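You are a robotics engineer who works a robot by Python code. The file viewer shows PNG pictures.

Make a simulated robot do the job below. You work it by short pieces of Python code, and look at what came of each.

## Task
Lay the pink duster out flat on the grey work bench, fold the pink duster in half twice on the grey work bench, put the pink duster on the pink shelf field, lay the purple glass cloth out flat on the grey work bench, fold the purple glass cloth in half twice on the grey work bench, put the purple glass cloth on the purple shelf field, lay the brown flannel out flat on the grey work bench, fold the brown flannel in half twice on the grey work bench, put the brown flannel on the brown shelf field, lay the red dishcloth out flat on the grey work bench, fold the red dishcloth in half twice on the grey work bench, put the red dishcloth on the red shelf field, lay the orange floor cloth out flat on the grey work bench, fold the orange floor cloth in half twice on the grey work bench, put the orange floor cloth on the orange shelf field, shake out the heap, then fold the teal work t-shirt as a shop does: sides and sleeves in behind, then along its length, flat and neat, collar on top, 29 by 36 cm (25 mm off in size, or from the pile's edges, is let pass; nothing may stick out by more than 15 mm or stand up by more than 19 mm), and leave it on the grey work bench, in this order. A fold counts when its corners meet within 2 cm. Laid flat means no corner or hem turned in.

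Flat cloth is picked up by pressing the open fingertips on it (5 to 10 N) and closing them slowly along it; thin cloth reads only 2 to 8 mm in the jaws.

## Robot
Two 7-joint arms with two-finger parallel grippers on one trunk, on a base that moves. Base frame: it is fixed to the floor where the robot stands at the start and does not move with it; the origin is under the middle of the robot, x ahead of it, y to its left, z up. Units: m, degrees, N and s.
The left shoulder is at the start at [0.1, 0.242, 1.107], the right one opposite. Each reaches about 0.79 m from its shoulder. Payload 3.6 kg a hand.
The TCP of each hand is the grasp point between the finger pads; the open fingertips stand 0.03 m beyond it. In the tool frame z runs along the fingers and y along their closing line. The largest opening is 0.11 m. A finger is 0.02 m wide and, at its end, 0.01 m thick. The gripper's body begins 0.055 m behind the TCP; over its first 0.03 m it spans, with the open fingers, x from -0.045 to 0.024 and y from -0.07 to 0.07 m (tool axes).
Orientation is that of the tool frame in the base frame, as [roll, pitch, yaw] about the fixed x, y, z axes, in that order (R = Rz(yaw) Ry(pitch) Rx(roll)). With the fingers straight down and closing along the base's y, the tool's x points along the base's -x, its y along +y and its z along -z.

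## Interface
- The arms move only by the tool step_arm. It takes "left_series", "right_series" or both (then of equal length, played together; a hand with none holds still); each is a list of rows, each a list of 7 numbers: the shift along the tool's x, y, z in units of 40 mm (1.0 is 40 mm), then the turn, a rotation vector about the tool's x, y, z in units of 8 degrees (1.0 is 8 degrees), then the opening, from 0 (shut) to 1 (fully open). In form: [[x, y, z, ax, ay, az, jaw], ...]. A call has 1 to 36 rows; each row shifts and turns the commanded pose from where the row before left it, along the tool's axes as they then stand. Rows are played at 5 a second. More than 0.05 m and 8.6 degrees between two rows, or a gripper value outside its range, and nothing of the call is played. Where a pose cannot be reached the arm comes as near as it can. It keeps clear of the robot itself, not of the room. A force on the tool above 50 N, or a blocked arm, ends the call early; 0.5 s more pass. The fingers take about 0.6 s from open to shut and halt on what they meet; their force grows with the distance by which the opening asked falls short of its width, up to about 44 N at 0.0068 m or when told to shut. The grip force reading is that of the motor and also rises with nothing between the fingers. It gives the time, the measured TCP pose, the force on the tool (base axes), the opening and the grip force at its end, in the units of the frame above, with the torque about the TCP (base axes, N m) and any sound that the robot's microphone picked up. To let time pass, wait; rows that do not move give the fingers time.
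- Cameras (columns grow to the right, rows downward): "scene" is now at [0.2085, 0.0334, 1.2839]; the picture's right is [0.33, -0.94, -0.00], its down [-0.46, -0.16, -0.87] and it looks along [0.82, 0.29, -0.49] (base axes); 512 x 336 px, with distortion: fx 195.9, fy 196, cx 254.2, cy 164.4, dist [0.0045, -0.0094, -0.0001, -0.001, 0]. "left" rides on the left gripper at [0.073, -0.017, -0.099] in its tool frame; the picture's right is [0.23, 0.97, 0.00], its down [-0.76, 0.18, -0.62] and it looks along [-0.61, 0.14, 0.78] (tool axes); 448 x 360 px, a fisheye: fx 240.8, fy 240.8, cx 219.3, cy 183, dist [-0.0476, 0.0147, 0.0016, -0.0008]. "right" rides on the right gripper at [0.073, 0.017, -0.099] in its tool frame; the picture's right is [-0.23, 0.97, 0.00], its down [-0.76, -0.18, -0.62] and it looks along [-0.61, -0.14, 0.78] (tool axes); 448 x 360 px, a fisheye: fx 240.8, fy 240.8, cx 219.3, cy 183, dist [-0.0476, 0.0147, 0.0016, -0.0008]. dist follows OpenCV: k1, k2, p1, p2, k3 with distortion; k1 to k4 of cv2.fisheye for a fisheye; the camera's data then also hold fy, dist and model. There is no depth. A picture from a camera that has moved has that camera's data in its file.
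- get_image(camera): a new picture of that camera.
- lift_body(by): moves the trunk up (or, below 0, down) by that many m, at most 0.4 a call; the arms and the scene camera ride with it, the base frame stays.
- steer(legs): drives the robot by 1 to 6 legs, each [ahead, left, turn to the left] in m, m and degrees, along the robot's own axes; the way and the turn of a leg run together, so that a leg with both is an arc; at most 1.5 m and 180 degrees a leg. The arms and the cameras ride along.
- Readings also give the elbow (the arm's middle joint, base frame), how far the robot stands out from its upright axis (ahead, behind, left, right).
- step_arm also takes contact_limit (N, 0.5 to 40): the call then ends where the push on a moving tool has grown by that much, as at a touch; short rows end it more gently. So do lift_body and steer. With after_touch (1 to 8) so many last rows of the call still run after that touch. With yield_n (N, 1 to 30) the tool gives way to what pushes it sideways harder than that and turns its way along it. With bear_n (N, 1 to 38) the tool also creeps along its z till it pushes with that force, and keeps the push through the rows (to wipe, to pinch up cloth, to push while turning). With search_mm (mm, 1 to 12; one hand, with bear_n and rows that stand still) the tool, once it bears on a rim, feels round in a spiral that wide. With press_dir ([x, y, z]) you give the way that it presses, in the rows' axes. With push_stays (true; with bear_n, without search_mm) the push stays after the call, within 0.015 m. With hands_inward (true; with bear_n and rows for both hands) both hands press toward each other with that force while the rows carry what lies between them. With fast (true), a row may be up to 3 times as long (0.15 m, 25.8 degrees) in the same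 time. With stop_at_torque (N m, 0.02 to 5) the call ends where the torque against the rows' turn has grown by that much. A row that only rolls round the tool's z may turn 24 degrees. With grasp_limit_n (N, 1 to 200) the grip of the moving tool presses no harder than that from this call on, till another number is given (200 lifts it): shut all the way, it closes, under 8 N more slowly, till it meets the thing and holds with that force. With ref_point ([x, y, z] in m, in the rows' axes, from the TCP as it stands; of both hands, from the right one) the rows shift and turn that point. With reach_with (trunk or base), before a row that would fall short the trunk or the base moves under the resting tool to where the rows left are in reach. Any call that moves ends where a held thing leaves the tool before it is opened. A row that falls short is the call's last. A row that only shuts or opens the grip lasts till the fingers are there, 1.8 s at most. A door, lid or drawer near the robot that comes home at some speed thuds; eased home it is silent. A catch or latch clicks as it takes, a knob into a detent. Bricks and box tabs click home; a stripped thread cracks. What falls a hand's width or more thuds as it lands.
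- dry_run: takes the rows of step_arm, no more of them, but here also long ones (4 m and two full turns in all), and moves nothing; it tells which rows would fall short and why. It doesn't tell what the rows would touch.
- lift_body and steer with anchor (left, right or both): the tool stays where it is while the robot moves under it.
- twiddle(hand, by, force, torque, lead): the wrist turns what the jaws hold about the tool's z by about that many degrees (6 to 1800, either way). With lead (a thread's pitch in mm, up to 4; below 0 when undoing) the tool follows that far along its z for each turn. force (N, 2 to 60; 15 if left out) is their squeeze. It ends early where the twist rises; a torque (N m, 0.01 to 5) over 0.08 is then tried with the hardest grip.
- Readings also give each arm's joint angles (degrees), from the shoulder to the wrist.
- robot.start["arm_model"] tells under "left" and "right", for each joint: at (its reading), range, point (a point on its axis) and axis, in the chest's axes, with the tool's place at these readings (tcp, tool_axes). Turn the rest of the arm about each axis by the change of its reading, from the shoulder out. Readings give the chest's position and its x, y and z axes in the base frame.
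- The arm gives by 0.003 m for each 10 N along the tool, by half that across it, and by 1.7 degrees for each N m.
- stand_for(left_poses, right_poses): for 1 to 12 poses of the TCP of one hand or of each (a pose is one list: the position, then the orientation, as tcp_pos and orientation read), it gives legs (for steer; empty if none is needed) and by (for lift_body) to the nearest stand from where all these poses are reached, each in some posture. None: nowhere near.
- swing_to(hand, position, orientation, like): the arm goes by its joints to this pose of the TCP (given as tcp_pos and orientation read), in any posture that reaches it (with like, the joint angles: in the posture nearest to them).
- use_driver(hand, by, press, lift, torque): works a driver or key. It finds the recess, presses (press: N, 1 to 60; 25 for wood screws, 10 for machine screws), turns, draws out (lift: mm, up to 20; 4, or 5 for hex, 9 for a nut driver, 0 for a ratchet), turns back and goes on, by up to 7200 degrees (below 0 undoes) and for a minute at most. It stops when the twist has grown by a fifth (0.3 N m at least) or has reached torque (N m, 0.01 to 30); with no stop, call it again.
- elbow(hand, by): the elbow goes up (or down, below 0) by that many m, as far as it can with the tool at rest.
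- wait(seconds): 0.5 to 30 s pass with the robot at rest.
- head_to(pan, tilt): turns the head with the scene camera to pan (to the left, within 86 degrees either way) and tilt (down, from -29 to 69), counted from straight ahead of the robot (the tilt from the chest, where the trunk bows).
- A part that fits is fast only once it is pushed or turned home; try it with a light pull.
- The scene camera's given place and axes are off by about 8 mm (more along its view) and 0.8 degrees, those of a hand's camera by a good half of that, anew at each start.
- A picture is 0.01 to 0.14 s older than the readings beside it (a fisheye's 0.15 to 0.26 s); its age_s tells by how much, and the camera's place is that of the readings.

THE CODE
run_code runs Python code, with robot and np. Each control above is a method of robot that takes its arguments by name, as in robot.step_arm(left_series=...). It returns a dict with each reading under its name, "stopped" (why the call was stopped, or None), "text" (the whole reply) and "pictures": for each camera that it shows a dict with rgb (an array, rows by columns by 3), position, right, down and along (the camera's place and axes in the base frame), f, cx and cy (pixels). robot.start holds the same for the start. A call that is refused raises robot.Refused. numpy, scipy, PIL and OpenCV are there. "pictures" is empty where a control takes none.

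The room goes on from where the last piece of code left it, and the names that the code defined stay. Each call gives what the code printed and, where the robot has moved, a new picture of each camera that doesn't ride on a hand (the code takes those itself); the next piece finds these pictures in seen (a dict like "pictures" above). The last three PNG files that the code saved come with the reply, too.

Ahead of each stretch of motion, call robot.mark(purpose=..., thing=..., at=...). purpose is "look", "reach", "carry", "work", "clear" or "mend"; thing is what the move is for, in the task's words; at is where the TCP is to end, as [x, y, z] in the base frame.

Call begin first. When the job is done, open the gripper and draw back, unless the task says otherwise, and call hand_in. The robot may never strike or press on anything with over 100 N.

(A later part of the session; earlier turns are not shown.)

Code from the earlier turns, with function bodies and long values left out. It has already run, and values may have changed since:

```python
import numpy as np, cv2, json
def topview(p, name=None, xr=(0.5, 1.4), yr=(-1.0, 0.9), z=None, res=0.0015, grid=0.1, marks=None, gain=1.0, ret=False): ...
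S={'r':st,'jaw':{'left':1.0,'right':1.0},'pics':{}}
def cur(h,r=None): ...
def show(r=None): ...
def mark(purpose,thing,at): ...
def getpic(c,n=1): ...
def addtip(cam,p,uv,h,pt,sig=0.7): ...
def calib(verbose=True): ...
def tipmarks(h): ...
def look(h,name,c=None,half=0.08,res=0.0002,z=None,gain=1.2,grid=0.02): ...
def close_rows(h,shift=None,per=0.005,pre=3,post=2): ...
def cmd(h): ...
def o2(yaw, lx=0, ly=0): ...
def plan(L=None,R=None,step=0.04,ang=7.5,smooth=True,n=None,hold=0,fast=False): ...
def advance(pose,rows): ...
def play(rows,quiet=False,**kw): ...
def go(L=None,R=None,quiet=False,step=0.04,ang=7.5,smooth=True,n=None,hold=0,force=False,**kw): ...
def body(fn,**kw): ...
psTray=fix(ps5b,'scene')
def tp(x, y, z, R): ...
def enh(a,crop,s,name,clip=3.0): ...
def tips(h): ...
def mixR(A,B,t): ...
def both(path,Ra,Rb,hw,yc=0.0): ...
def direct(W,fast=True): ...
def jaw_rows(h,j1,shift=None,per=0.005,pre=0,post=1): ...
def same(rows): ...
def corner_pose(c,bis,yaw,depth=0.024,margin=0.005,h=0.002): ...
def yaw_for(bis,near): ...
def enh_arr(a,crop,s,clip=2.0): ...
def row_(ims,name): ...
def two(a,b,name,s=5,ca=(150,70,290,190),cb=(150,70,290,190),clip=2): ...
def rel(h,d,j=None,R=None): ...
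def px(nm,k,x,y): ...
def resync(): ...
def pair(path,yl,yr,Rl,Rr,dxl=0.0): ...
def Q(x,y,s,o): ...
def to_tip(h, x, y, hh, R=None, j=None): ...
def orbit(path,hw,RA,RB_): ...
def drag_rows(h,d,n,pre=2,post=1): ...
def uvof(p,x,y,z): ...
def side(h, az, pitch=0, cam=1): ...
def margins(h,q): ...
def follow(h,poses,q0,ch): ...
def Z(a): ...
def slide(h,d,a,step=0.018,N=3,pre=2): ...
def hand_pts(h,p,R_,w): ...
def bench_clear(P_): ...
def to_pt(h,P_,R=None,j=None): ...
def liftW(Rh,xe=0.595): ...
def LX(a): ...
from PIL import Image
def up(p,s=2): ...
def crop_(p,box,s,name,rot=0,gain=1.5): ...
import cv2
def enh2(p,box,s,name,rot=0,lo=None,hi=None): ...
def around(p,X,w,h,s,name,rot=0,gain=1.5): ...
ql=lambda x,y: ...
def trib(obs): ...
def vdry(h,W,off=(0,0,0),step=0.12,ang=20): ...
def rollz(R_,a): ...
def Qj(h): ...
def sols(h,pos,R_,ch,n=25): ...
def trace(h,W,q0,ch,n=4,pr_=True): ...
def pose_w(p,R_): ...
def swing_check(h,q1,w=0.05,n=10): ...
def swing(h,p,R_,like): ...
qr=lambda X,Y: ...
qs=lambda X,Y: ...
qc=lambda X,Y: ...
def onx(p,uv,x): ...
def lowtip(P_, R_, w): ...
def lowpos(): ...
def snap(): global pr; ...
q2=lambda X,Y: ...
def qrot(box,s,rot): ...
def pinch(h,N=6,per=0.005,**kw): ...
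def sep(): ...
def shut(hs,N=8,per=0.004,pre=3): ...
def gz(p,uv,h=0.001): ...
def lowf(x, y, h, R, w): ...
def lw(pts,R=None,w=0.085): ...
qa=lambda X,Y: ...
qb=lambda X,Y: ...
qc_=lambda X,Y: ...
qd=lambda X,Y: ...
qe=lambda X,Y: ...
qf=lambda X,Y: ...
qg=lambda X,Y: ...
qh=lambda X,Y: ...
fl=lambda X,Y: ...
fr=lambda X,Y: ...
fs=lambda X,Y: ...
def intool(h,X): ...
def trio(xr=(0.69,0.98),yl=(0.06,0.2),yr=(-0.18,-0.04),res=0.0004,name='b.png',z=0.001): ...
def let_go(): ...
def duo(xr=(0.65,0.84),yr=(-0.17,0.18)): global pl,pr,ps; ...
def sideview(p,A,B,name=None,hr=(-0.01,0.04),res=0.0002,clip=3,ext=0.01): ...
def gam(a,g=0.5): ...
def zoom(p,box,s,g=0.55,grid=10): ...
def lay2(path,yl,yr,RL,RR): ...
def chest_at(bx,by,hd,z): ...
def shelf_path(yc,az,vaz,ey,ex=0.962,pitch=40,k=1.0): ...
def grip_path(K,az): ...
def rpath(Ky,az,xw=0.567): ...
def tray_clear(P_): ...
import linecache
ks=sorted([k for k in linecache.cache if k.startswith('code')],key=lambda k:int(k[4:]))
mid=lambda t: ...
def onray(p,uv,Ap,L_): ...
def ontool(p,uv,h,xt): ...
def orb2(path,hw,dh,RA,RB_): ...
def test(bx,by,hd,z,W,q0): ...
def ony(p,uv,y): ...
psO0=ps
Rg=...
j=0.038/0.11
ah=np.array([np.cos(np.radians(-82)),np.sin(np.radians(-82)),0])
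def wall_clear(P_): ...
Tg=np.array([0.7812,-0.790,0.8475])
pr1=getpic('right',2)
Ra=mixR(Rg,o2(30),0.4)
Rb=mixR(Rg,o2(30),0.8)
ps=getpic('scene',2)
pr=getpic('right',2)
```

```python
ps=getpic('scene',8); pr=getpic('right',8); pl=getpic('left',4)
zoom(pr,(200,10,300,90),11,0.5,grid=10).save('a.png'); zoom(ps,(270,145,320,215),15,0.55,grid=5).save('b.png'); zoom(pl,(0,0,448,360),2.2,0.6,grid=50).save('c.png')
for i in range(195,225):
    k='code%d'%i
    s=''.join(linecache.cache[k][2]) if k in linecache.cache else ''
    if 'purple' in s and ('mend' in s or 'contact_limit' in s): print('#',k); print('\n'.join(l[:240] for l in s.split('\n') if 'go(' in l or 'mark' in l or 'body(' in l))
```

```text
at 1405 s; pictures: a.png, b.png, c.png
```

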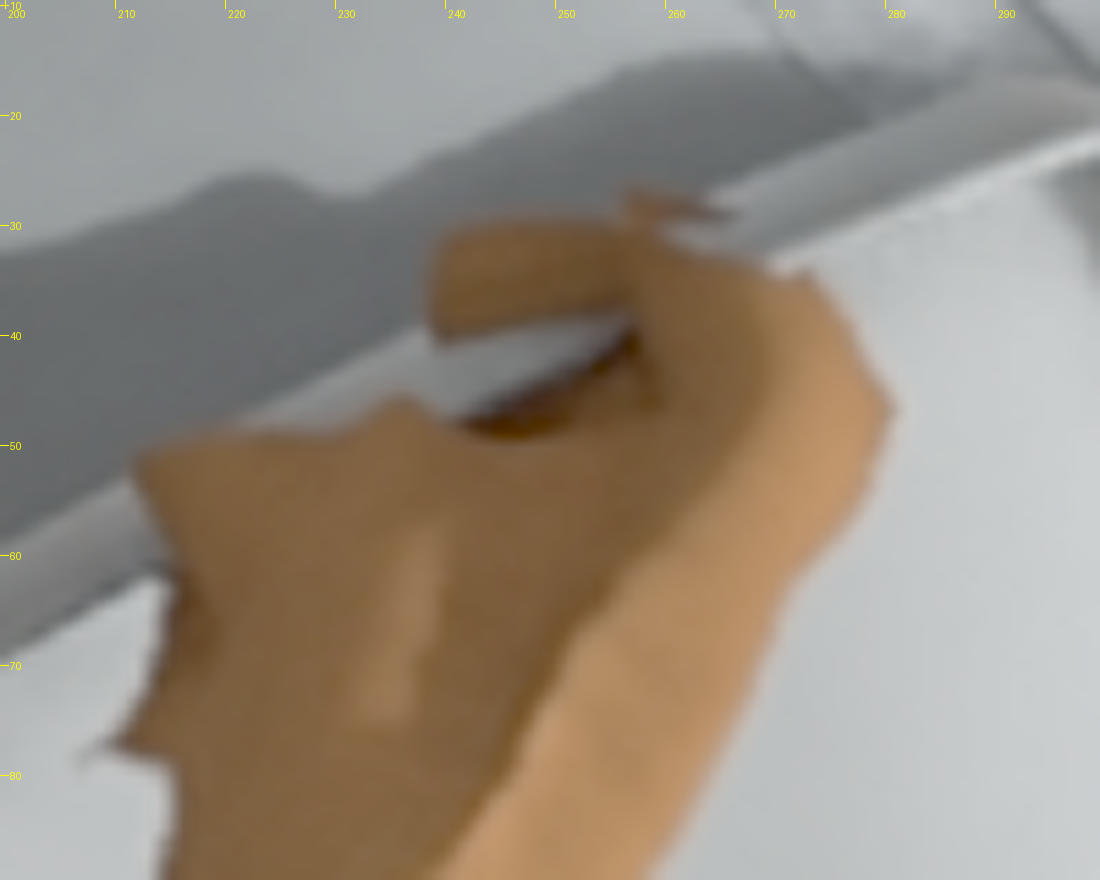

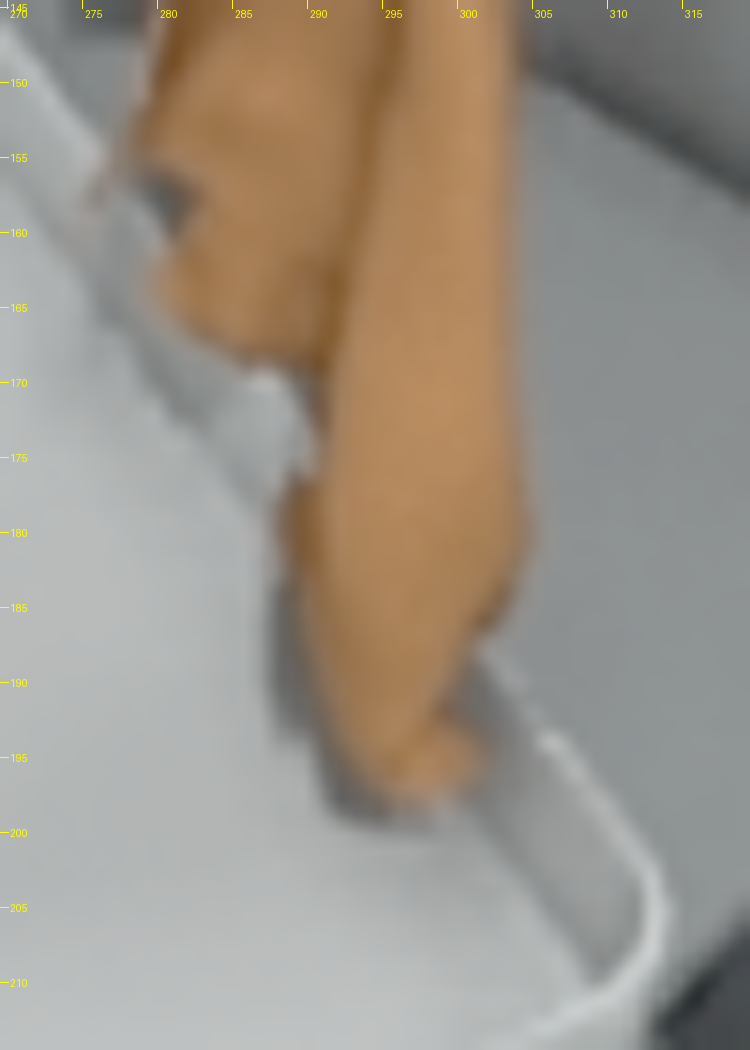

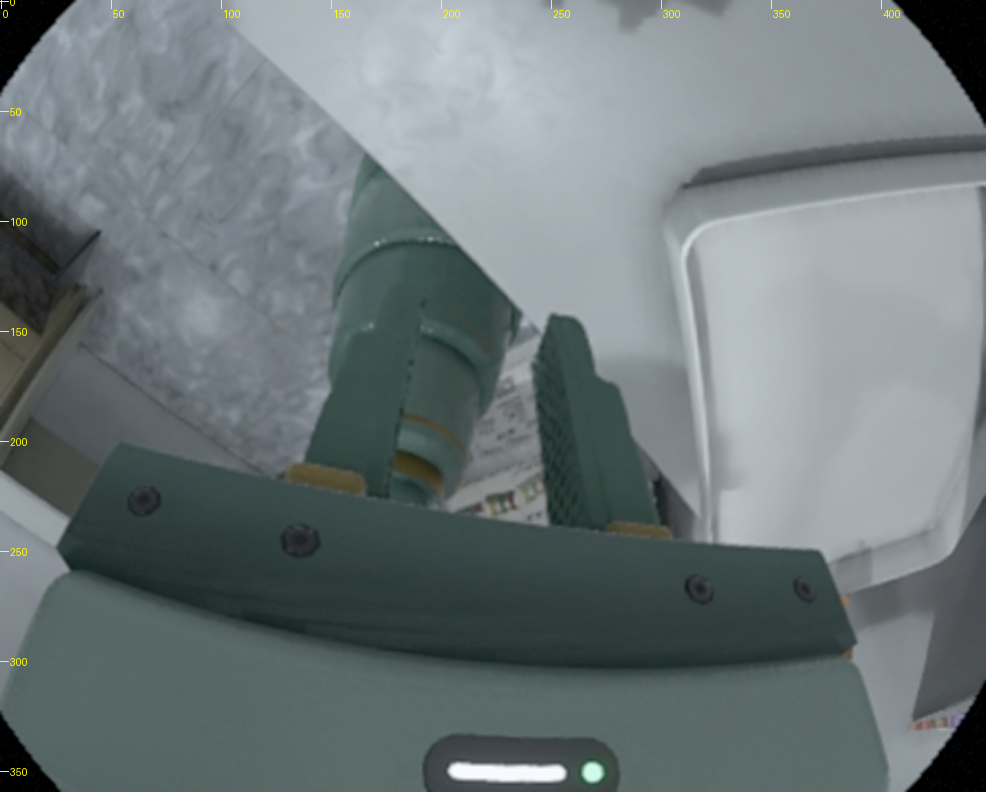

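```python
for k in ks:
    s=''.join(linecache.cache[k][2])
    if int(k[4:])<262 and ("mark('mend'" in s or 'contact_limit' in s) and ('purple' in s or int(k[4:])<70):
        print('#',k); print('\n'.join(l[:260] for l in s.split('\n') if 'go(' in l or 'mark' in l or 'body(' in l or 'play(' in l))
A_=trib([(pr,(303,22)),(ps,(313.5,207))]); print(A_)
```

```text
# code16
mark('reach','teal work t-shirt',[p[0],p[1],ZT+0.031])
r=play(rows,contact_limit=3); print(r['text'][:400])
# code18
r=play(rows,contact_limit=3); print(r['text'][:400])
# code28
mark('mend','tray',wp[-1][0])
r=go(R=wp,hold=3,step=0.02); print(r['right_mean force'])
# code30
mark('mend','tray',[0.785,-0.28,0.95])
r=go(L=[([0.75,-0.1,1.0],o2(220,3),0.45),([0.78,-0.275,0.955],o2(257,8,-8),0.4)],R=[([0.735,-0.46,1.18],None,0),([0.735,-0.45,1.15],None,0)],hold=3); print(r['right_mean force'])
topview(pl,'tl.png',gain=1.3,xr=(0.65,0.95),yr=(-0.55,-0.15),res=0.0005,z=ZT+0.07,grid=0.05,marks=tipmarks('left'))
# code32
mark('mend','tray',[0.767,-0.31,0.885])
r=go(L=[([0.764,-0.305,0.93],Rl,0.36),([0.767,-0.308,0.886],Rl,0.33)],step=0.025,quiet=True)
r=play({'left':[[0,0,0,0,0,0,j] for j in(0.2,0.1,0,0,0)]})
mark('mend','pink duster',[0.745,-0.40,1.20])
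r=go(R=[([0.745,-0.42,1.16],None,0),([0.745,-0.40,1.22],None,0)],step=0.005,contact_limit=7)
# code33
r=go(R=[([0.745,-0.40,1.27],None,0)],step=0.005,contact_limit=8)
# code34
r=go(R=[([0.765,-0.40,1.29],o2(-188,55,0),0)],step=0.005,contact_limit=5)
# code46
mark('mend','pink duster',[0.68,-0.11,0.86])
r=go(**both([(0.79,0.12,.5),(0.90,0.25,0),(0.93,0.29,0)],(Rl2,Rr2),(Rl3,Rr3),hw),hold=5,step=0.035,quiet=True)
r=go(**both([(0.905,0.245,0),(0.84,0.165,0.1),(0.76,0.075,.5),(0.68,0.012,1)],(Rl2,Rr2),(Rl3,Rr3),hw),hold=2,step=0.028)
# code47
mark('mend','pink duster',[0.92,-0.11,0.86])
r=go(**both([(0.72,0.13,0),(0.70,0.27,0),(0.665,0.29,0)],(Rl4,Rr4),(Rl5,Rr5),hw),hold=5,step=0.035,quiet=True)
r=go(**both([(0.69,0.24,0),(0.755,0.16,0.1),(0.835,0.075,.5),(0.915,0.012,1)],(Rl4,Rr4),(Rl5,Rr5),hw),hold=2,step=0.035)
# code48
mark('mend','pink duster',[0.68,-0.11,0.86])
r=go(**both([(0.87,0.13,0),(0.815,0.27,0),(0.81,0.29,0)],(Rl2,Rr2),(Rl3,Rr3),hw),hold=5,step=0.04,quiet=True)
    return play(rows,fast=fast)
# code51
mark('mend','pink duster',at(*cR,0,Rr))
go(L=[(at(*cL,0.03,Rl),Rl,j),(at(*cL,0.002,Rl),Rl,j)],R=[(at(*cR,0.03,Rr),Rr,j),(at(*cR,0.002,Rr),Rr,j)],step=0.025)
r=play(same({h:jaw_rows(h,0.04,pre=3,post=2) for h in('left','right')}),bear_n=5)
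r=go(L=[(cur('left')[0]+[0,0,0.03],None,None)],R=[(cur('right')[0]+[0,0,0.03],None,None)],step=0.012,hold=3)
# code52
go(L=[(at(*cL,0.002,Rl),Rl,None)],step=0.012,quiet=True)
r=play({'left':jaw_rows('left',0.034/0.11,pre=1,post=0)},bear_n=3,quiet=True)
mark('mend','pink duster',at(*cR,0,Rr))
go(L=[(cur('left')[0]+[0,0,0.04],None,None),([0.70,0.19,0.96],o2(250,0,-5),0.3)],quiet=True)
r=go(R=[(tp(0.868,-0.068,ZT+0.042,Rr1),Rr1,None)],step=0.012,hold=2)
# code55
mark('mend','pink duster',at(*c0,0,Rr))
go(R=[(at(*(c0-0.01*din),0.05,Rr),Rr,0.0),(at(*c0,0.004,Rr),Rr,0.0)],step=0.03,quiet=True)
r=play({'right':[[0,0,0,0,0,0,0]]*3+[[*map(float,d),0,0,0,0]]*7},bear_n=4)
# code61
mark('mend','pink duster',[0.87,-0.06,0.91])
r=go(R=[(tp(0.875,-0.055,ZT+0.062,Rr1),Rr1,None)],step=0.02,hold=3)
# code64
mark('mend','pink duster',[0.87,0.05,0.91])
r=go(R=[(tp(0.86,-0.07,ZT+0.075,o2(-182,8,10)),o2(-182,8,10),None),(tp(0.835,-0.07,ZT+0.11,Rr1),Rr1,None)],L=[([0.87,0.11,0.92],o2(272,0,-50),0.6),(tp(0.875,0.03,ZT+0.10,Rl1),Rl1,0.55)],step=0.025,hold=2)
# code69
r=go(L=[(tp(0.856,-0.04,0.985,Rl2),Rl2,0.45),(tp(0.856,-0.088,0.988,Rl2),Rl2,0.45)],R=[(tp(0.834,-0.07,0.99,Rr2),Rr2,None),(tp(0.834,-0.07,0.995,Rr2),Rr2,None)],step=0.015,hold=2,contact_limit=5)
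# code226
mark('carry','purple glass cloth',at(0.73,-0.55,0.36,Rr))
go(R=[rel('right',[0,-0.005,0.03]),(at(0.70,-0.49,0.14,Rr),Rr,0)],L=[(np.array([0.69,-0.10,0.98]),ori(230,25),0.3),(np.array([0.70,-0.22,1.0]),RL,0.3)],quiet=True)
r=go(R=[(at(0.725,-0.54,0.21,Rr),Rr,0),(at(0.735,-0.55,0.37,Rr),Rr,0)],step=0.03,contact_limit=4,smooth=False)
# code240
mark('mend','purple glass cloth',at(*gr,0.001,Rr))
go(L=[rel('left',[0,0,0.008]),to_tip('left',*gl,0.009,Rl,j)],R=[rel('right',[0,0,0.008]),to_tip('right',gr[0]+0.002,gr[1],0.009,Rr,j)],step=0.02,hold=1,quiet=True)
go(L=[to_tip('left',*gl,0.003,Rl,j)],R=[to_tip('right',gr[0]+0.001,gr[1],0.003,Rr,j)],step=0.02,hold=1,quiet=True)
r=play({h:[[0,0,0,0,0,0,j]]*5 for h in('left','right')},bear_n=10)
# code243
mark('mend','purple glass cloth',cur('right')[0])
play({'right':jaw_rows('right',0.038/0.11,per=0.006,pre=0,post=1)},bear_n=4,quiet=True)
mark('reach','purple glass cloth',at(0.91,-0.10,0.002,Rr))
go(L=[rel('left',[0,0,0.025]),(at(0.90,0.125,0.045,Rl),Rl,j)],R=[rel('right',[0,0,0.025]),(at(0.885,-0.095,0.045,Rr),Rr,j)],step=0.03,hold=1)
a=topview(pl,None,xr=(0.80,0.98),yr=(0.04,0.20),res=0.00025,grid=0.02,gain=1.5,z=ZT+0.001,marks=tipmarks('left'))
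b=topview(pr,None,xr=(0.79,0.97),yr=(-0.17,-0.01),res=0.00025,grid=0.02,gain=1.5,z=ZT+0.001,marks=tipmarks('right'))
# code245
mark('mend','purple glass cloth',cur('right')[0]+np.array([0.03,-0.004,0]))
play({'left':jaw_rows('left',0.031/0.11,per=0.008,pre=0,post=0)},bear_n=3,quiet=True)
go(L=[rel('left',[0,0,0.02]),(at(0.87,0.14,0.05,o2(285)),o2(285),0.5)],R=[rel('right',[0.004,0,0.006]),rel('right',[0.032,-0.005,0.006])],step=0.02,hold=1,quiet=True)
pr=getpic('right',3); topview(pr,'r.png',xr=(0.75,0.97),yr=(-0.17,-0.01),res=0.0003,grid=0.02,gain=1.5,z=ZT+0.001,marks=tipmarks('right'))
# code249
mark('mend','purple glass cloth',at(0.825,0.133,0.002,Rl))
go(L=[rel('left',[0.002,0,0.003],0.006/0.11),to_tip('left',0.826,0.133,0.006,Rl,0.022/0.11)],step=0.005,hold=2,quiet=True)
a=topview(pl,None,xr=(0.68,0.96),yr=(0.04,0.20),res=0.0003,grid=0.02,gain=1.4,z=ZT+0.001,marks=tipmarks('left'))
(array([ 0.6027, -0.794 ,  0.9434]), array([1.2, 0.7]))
at 1405 s; pictures: none, as the robot has not moved
```

```python
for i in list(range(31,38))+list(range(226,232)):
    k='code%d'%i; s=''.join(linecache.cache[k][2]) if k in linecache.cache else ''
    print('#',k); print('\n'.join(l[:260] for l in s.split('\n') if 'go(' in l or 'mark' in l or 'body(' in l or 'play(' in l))
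for a_,b_ in(((128,119),(260,138)),((260,30),(304,180)),((279,46),(294,197)),((272,34),(300,196))): print(a_,trib([(pr,a_),(ps,b_)]))
```

```text
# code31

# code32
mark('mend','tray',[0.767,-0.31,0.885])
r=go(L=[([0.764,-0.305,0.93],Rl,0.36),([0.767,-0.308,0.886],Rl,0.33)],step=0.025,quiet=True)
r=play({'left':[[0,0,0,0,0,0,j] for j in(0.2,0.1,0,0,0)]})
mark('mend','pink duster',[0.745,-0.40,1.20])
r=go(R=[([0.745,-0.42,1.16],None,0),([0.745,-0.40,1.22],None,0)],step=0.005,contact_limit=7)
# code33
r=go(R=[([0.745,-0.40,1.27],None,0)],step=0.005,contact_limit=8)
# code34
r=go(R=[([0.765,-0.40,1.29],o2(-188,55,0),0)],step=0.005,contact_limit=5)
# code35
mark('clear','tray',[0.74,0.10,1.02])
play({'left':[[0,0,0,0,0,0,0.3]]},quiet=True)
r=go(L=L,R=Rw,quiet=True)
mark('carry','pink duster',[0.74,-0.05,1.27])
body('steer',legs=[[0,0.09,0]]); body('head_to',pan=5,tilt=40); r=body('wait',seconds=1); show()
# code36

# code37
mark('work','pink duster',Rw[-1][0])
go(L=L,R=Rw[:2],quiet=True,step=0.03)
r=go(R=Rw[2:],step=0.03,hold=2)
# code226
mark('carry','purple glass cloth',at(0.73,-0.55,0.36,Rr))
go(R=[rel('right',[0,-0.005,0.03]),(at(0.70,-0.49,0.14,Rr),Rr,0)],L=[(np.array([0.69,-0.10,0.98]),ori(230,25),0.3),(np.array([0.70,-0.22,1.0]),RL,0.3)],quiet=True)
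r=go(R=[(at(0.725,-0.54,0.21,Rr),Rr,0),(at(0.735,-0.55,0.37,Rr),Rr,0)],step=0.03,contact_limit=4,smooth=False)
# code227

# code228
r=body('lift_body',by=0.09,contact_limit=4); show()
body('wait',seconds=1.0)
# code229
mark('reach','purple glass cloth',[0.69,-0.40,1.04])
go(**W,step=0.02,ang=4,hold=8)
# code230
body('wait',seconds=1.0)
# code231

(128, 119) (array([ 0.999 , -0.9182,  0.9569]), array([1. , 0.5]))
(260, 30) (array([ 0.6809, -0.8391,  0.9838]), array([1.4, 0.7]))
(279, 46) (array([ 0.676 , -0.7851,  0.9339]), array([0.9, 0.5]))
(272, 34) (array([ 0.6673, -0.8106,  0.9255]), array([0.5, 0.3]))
at 1405 s; pictures: none, as the robot has not moved
```

```python
topview(ps,'a.png',xr=(0.55,1.28),yr=(-1.05,-0.1),res=0.001,grid=0.05,gain=1.3,z=0.888)
topview(psO0,'b.png',xr=(0.55,1.28),yr=(-1.05,-0.1),res=0.001,grid=0.05,gain=1.3,z=0.888)
topview(pr,'c.png',xr=(0.55,1.1),yr=(-1.0,-0.55),res=0.0007,grid=0.05,gain=1.3,z=0.95)
```

```text
at 1405 s; pictures: a.png, b.png, c.png
```

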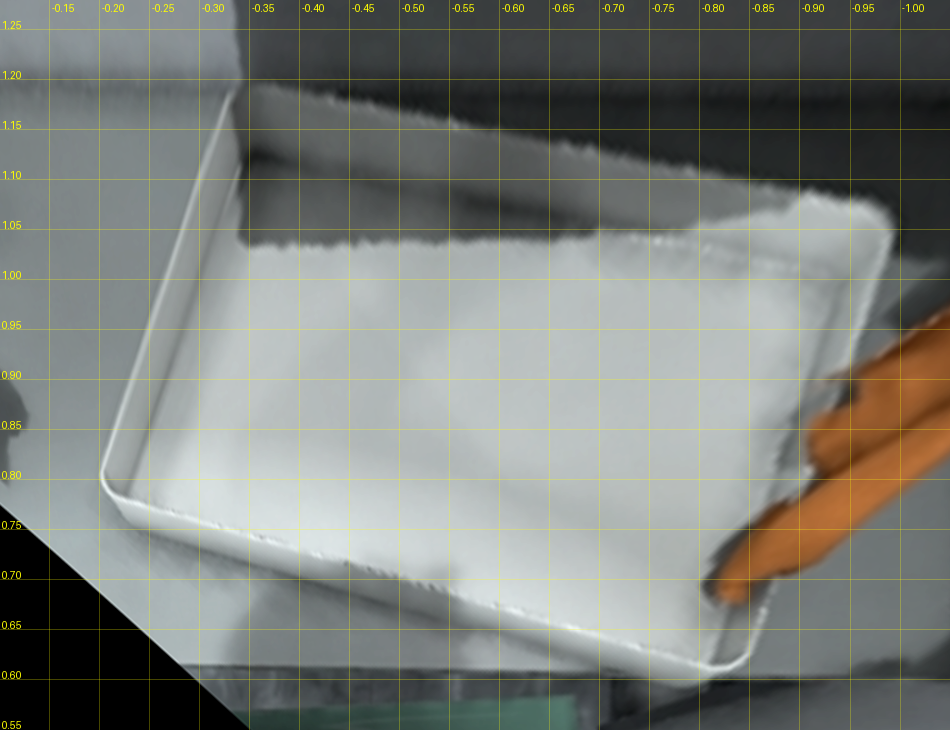

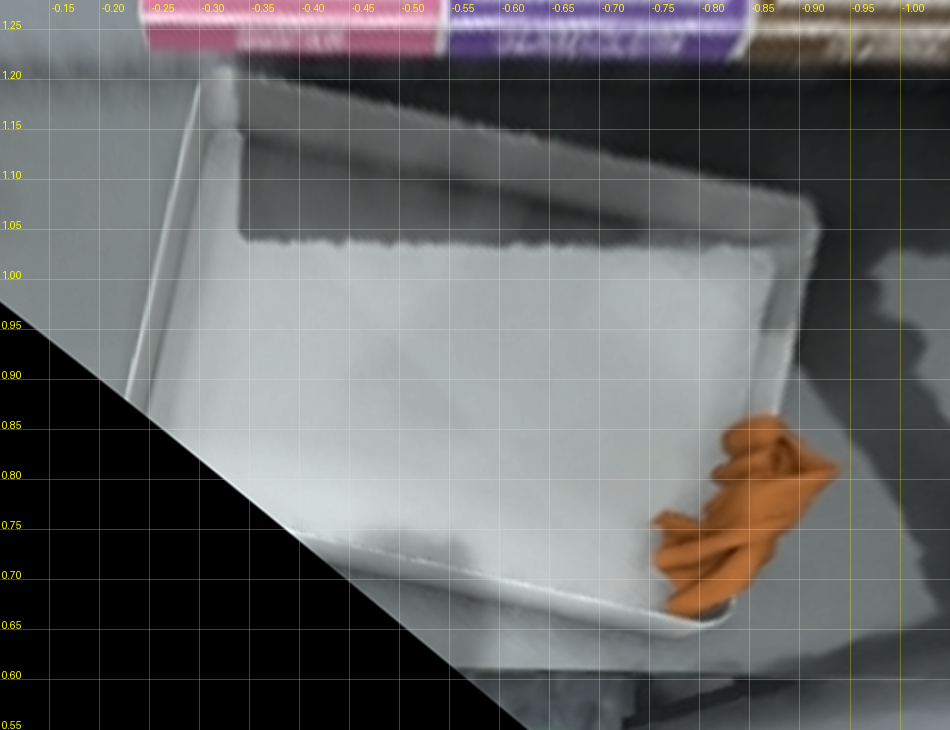

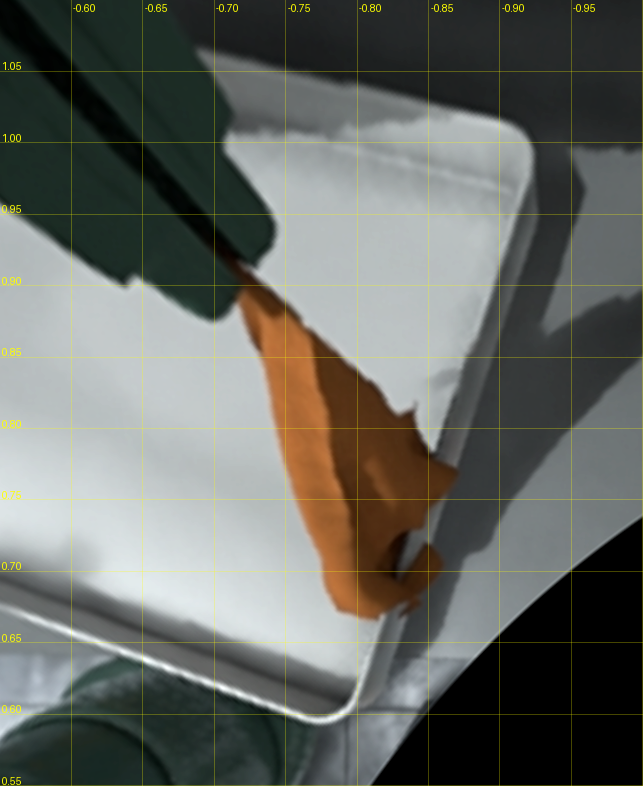

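```python
S['cmd']={}
Rr=cur('right')[1]
mark('mend','tray',(0.81,-0.86,1.22))
r=go(R=[to_pt('right',(0.79,-0.85,1.268),Rr,0),to_pt('right',(0.815,-0.865,1.245),Rr,0),to_pt('right',(0.81,-0.865,1.215),Rr,0),to_pt('right',(0.795,-0.86,1.185),Rr,0)],step=0.006,hold=3)
print(r.get('right_mean force'))
ps=getpic('scene',4); pr=getpic('right',6)
topview(ps,'a.png',xr=(0.55,1.28),yr=(-1.05,-0.1),res=0.001,grid=0.05,gain=1.3,z=0.888)
zoom(pr,(170,0,320,130),7,0.5,grid=10).save('c.png'); zoom(ps,(260,120,330,220),10,0.55,grid=10).save('b.png')
```

```text
t 1410.3 stopped: None
  left [ 0.7419 -0.0671  1.1029] [-142.    10.1   -0.2] F [-0.7 -1.5  0.9] w 0.0332 g 0.1 q [68, 55, -77, 111, -130, 108, 55]
  right [ 0.7917 -0.8611  1.2172] [54.8  2.3 -3.4] F [ 0.  -0.9 -0.5] w 0.0018 g 44.0 q [48, 80, -35, 89, 124, -122, -5]
  base [ 0.377 -0.33 ] 2.5 chest [ 0.382 -0.327  1.38 ] bow 1.7 trunk [-0.494, 0.269]
[-0.12, -0.34, -0.53]
at 1411 s; pictures: scene, a.png, c.png, b.png
```

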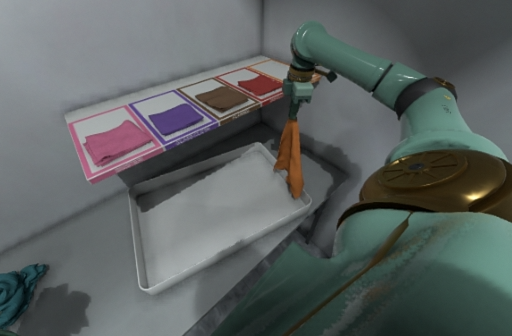

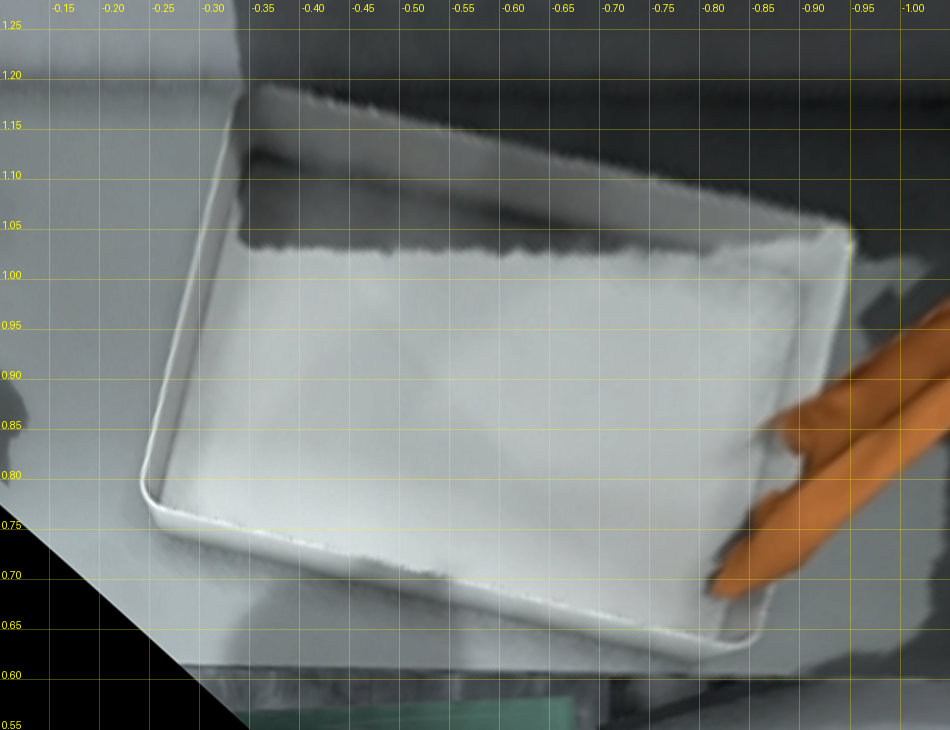

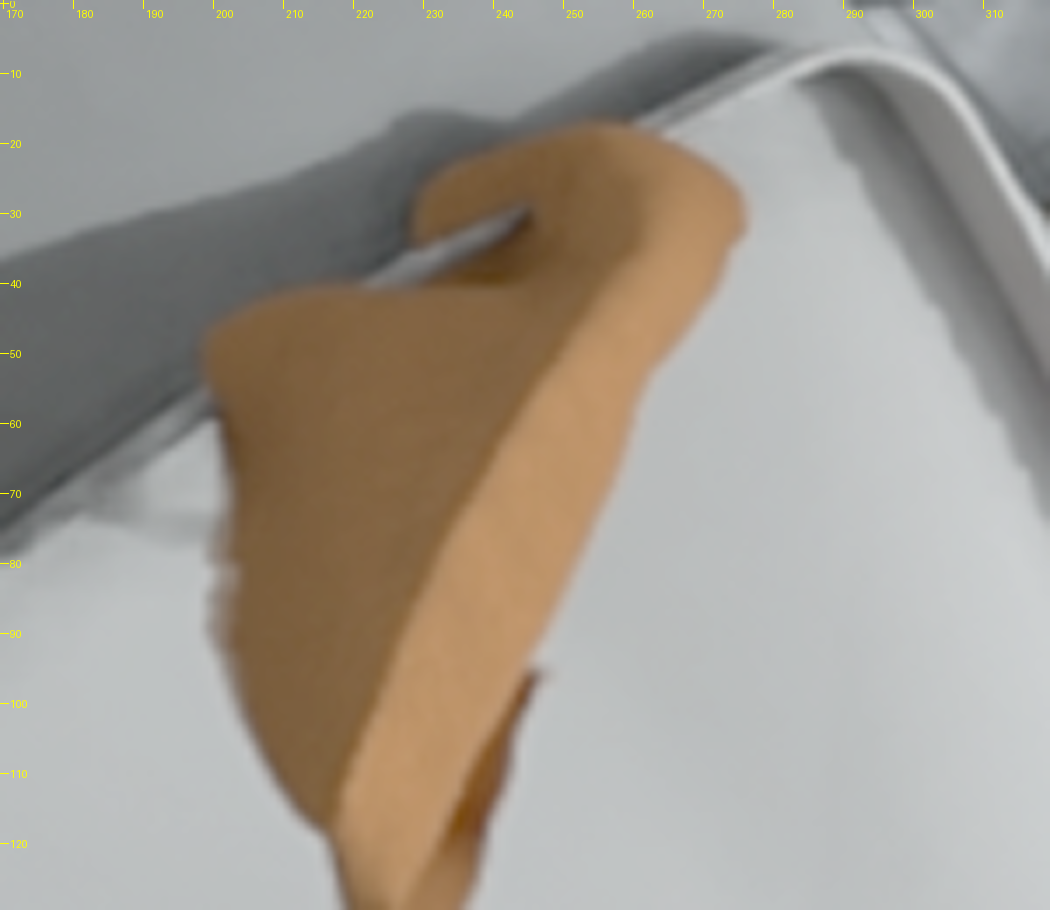

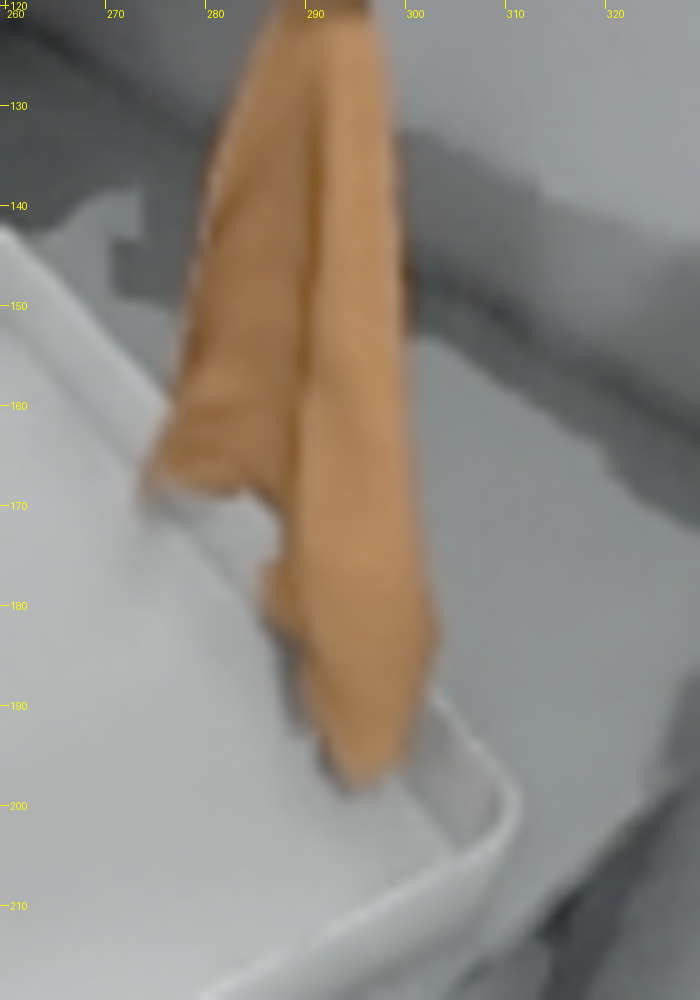

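```python
import time, inspect, linecache
ps=getpic('scene',3); pl=getpic('left',2); pr=getpic('right',3)
up(ps['rgb'],2).save('a.png') if False else Image.fromarray(cv2.resize(ps['rgb'],None,fx=2.5,fy=2.5,interpolation=cv2.INTER_CUBIC)).save('a.png')
row_([Image.fromarray(cv2.resize(pl['rgb'],None,fx=1.7,fy=1.7,interpolation=cv2.INTER_CUBIC)),Image.fromarray(cv2.resize(pr['rgb'],None,fx=1.7,fy=1.7,interpolation=cv2.INTER_CUBIC))],'b.png')
show(S['r'])
```

```text
t 1410.3 stopped: None
  left [ 0.7419 -0.0671  1.1029] [-142.    10.1   -0.2] F [-0.7 -1.5  0.9] w 0.0332 g 0.1 q [68, 55, -77, 111, -130, 108, 55]
  right [ 0.7917 -0.8611  1.2172] [54.8  2.3 -3.4] F [ 0.  -0.9 -0.5] w 0.0018 g 44.0 q [48, 80, -35, 89, 124, -122, -5]
  base [ 0.377 -0.33 ] 2.5 chest [ 0.382 -0.327  1.38 ] bow 1.7 trunk [-0.494, 0.269]
at 1411 s; pictures: a.png, b.png
```

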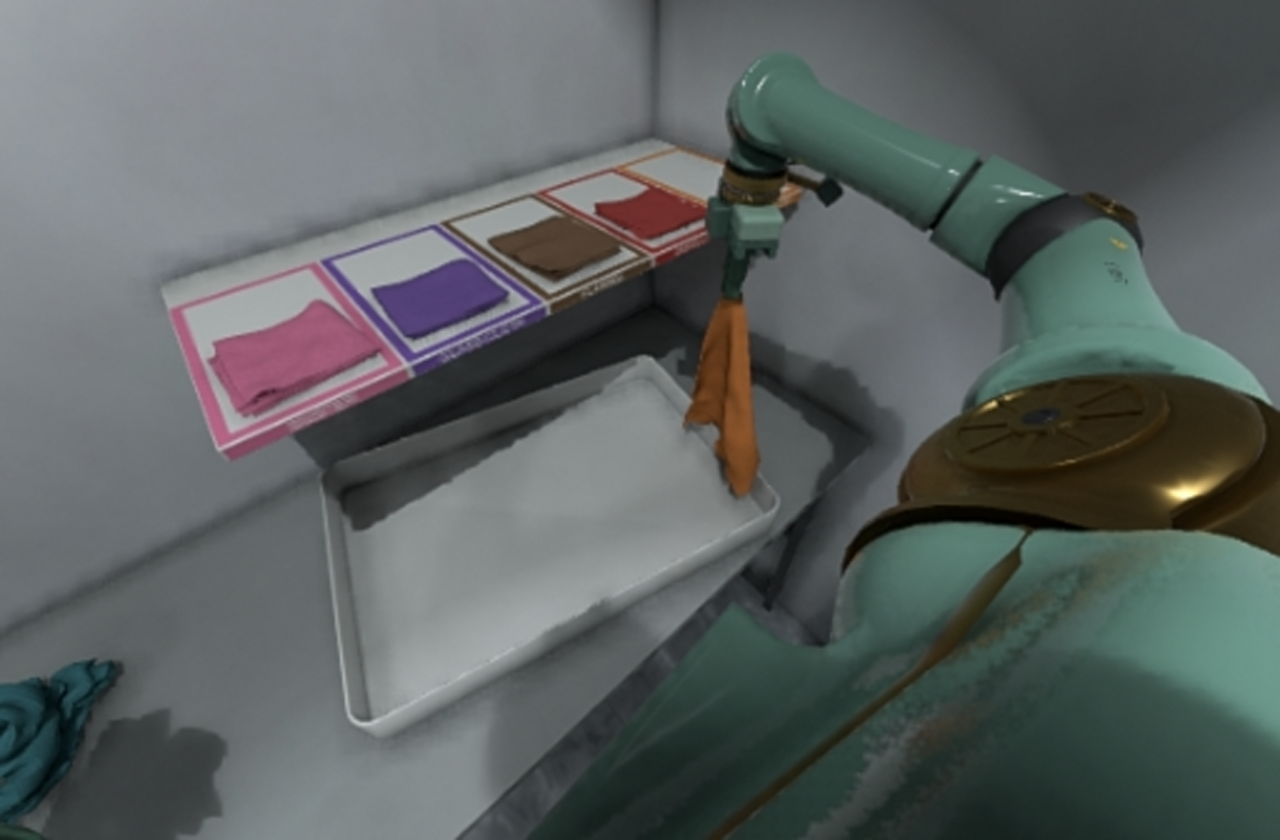

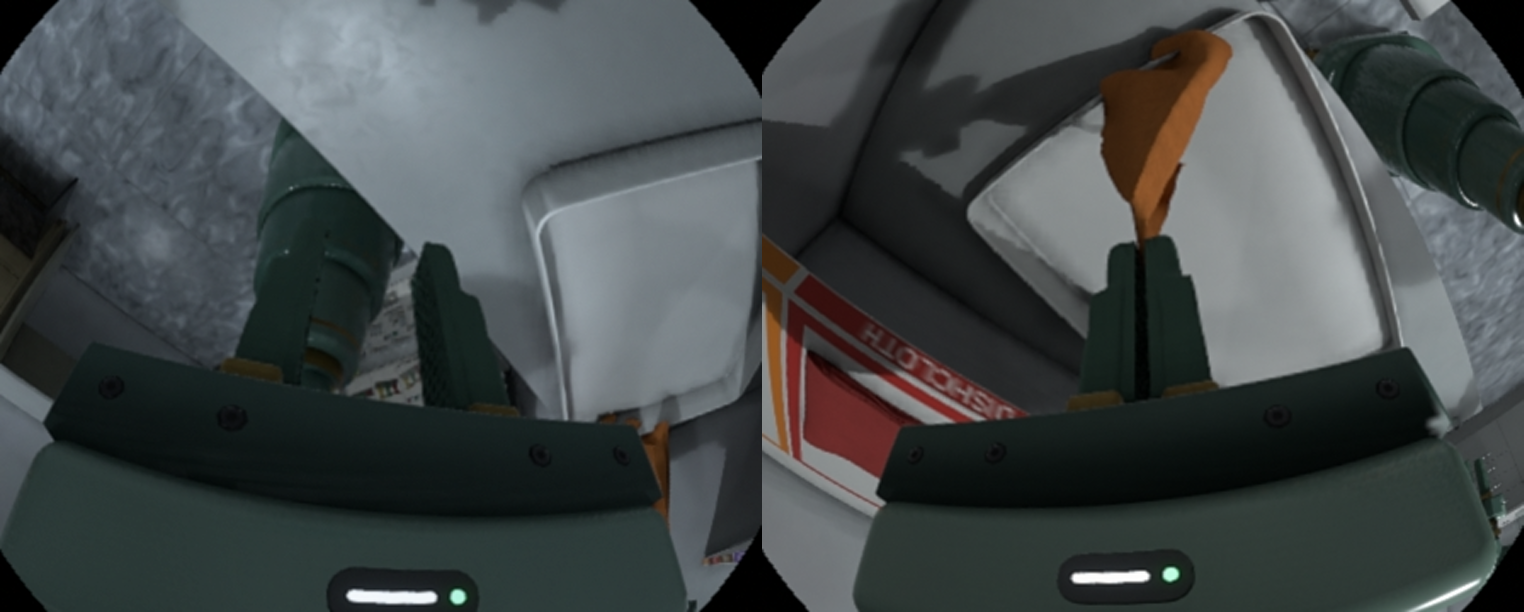

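```python
row_([zoom(ps,(262,150,325,220),10,0.6,10),zoom(pr,(185,0,310,90),6,0.6,10)],'a.png')
topview(ps,'b.png',xr=(0.55,1.3),yr=(-1.15,-0.15),z=0.885,res=0.001,grid=0.05,gain=1.3)
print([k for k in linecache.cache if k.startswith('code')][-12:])
import re
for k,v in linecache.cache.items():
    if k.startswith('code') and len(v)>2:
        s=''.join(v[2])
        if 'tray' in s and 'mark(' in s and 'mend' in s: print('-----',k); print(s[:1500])
```

```text
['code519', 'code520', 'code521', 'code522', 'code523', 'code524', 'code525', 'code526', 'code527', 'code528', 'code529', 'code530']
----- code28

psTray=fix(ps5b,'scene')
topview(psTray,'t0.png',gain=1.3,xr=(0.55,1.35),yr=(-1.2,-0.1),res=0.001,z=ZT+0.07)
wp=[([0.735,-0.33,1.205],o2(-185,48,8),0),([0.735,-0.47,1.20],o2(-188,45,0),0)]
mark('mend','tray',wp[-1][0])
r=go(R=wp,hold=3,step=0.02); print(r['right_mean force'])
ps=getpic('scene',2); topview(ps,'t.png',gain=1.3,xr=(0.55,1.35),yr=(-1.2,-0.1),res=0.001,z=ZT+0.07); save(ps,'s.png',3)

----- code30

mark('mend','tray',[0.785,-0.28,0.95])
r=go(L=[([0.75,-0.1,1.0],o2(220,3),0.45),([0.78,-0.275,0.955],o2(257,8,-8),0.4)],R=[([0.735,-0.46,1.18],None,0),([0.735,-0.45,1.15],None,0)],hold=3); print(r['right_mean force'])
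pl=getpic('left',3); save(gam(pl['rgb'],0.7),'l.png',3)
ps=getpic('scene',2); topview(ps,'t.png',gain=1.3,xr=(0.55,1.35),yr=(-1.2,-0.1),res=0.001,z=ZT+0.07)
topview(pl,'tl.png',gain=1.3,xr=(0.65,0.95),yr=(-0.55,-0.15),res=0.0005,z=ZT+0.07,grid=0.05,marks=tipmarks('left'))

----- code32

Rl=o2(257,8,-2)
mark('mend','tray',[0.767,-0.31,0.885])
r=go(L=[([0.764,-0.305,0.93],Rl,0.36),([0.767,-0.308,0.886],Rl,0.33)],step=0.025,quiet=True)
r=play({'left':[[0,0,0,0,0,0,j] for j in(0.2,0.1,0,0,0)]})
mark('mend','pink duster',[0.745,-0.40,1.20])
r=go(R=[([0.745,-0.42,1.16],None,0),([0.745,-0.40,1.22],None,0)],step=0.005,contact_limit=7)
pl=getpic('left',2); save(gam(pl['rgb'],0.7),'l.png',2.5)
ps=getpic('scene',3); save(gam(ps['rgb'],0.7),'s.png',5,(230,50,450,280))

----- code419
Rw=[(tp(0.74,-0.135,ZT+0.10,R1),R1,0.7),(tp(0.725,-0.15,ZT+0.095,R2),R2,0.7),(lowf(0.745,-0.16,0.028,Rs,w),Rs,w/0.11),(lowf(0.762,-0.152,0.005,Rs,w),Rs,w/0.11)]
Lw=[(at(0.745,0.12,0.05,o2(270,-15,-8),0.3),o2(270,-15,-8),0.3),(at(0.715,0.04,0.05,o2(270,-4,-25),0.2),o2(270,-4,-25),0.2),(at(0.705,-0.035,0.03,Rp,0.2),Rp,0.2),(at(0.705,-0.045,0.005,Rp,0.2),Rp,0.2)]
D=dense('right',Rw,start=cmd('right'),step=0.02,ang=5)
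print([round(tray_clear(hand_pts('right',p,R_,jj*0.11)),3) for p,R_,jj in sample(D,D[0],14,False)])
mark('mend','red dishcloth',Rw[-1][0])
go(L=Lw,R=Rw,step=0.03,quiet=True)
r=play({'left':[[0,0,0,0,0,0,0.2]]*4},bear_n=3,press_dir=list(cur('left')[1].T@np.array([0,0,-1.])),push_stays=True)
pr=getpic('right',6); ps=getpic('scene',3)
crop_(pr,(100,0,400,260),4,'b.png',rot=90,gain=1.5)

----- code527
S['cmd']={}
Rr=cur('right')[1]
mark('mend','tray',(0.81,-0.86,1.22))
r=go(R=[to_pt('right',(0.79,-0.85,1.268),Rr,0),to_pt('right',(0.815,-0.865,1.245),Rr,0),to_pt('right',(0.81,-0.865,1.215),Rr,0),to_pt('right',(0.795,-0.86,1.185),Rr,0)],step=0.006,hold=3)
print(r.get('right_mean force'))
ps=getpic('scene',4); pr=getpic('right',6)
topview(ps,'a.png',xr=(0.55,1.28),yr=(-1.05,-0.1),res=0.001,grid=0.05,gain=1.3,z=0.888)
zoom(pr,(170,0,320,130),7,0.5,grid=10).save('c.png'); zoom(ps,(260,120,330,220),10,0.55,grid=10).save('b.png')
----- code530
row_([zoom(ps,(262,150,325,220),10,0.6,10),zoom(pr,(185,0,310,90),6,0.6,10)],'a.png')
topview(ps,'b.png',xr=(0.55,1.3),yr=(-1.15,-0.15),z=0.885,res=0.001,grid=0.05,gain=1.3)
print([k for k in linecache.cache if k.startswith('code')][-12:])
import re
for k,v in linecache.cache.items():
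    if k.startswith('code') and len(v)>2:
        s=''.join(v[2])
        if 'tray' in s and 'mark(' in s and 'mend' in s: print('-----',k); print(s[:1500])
at 1411 s; pictures: a.png, b.png
```

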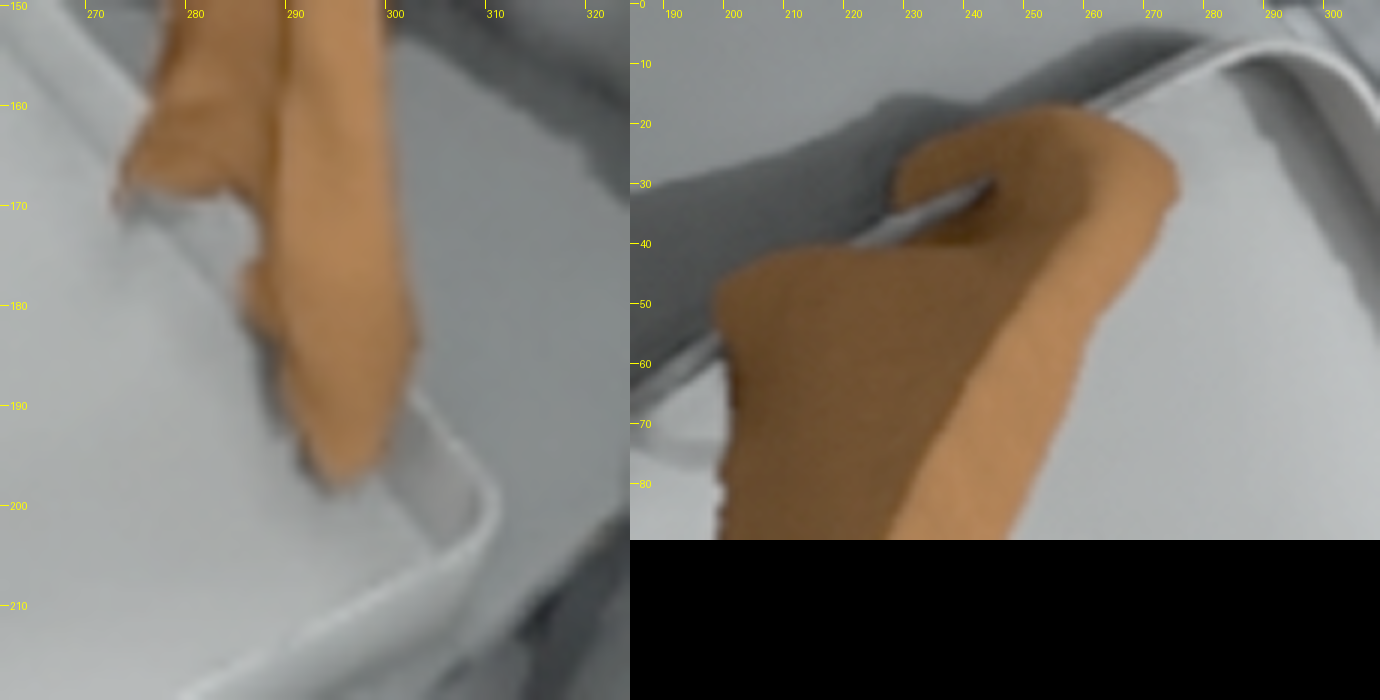

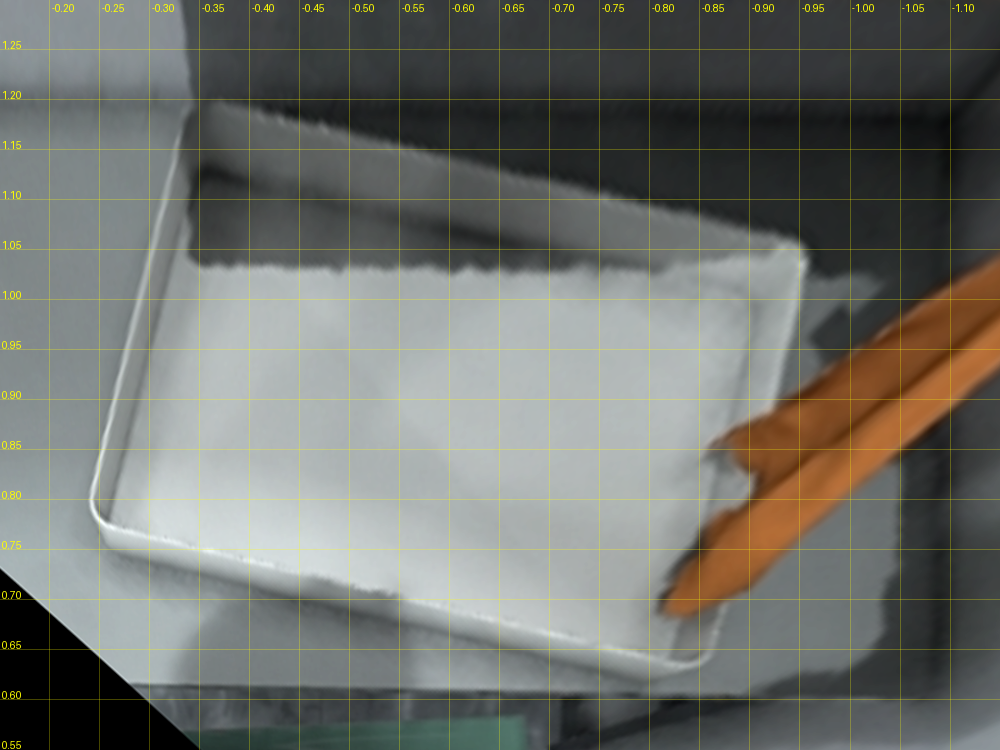

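```python
row_([topview(ps,None,xr=(0.6,0.9),yr=(-0.65,-0.2),z=0.885,res=0.0006,grid=0.05,gain=1.2),topview(pl,None,xr=(0.6,0.9),yr=(-0.65,-0.2),z=0.885,res=0.0006,grid=0.05,gain=1.4)],'a.png')
topview(psTray,'b.png',xr=(0.55,1.3),yr=(-1.15,-0.15),z=0.885,res=0.001,grid=0.05,gain=1.3)
print(S['r']['text'])
```

```text
clock: 1410.3
left_tcp_pos: [0.6085, 0.4297, 1.1029]
left_orientation: [-179.8, 10.1, 78.4]
left_force: [0.4, -1.6, 0.9]
left_mean force: [-0.31, 0.03, 0.01]
left_wrist_torque: [-0.05, 0.01, -0.02]
left_grip_width: 0.0332
left_finger_force: 0.1
left_joint angles: [67.6, 55.0, -76.6, 111.0, -129.5, 107.9, 55.2]
left_elbow: [0.3258, 0.4937, 1.3026]
right_tcp_pos: [1.161, -0.1427, 1.2172]
right_orientation: [-176.6, 2.3, -84.8]
right_force: [0.6, -0.7, -0.5]
right_mean force: [-0.12, -0.34, -0.53]
right_wrist_torque: [0.01, 0.01, -0.07]
right_grip_width: 0.0018
right_finger_force: 44.0
right_joint angles: [48.4, 79.9, -34.6, 89.1, 124.0, -121.7, -5.4]
right_elbow: [0.9388, -0.3422, 1.3455]
right joints allow a turn about the tool's z of: [180.0, -190.0]
trunk travel left (down, up): [-0.494, 0.269]
robot x, y, heading: [0.5007, -0.0072, 42.9]
stands out: [0.47, 0.319, 0.551, 0.622]
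chest position: [0.5031, -0.0012, 1.3798]
chest axes: [[0.7315, 0.6812, -0.0301], [-0.6815, 0.7318, 0.0001], [0.0221, 0.0204, 0.9995]]
head pan, tilt: [-45.0, 45.0]
at 1411 s; pictures: a.png, b.png
```

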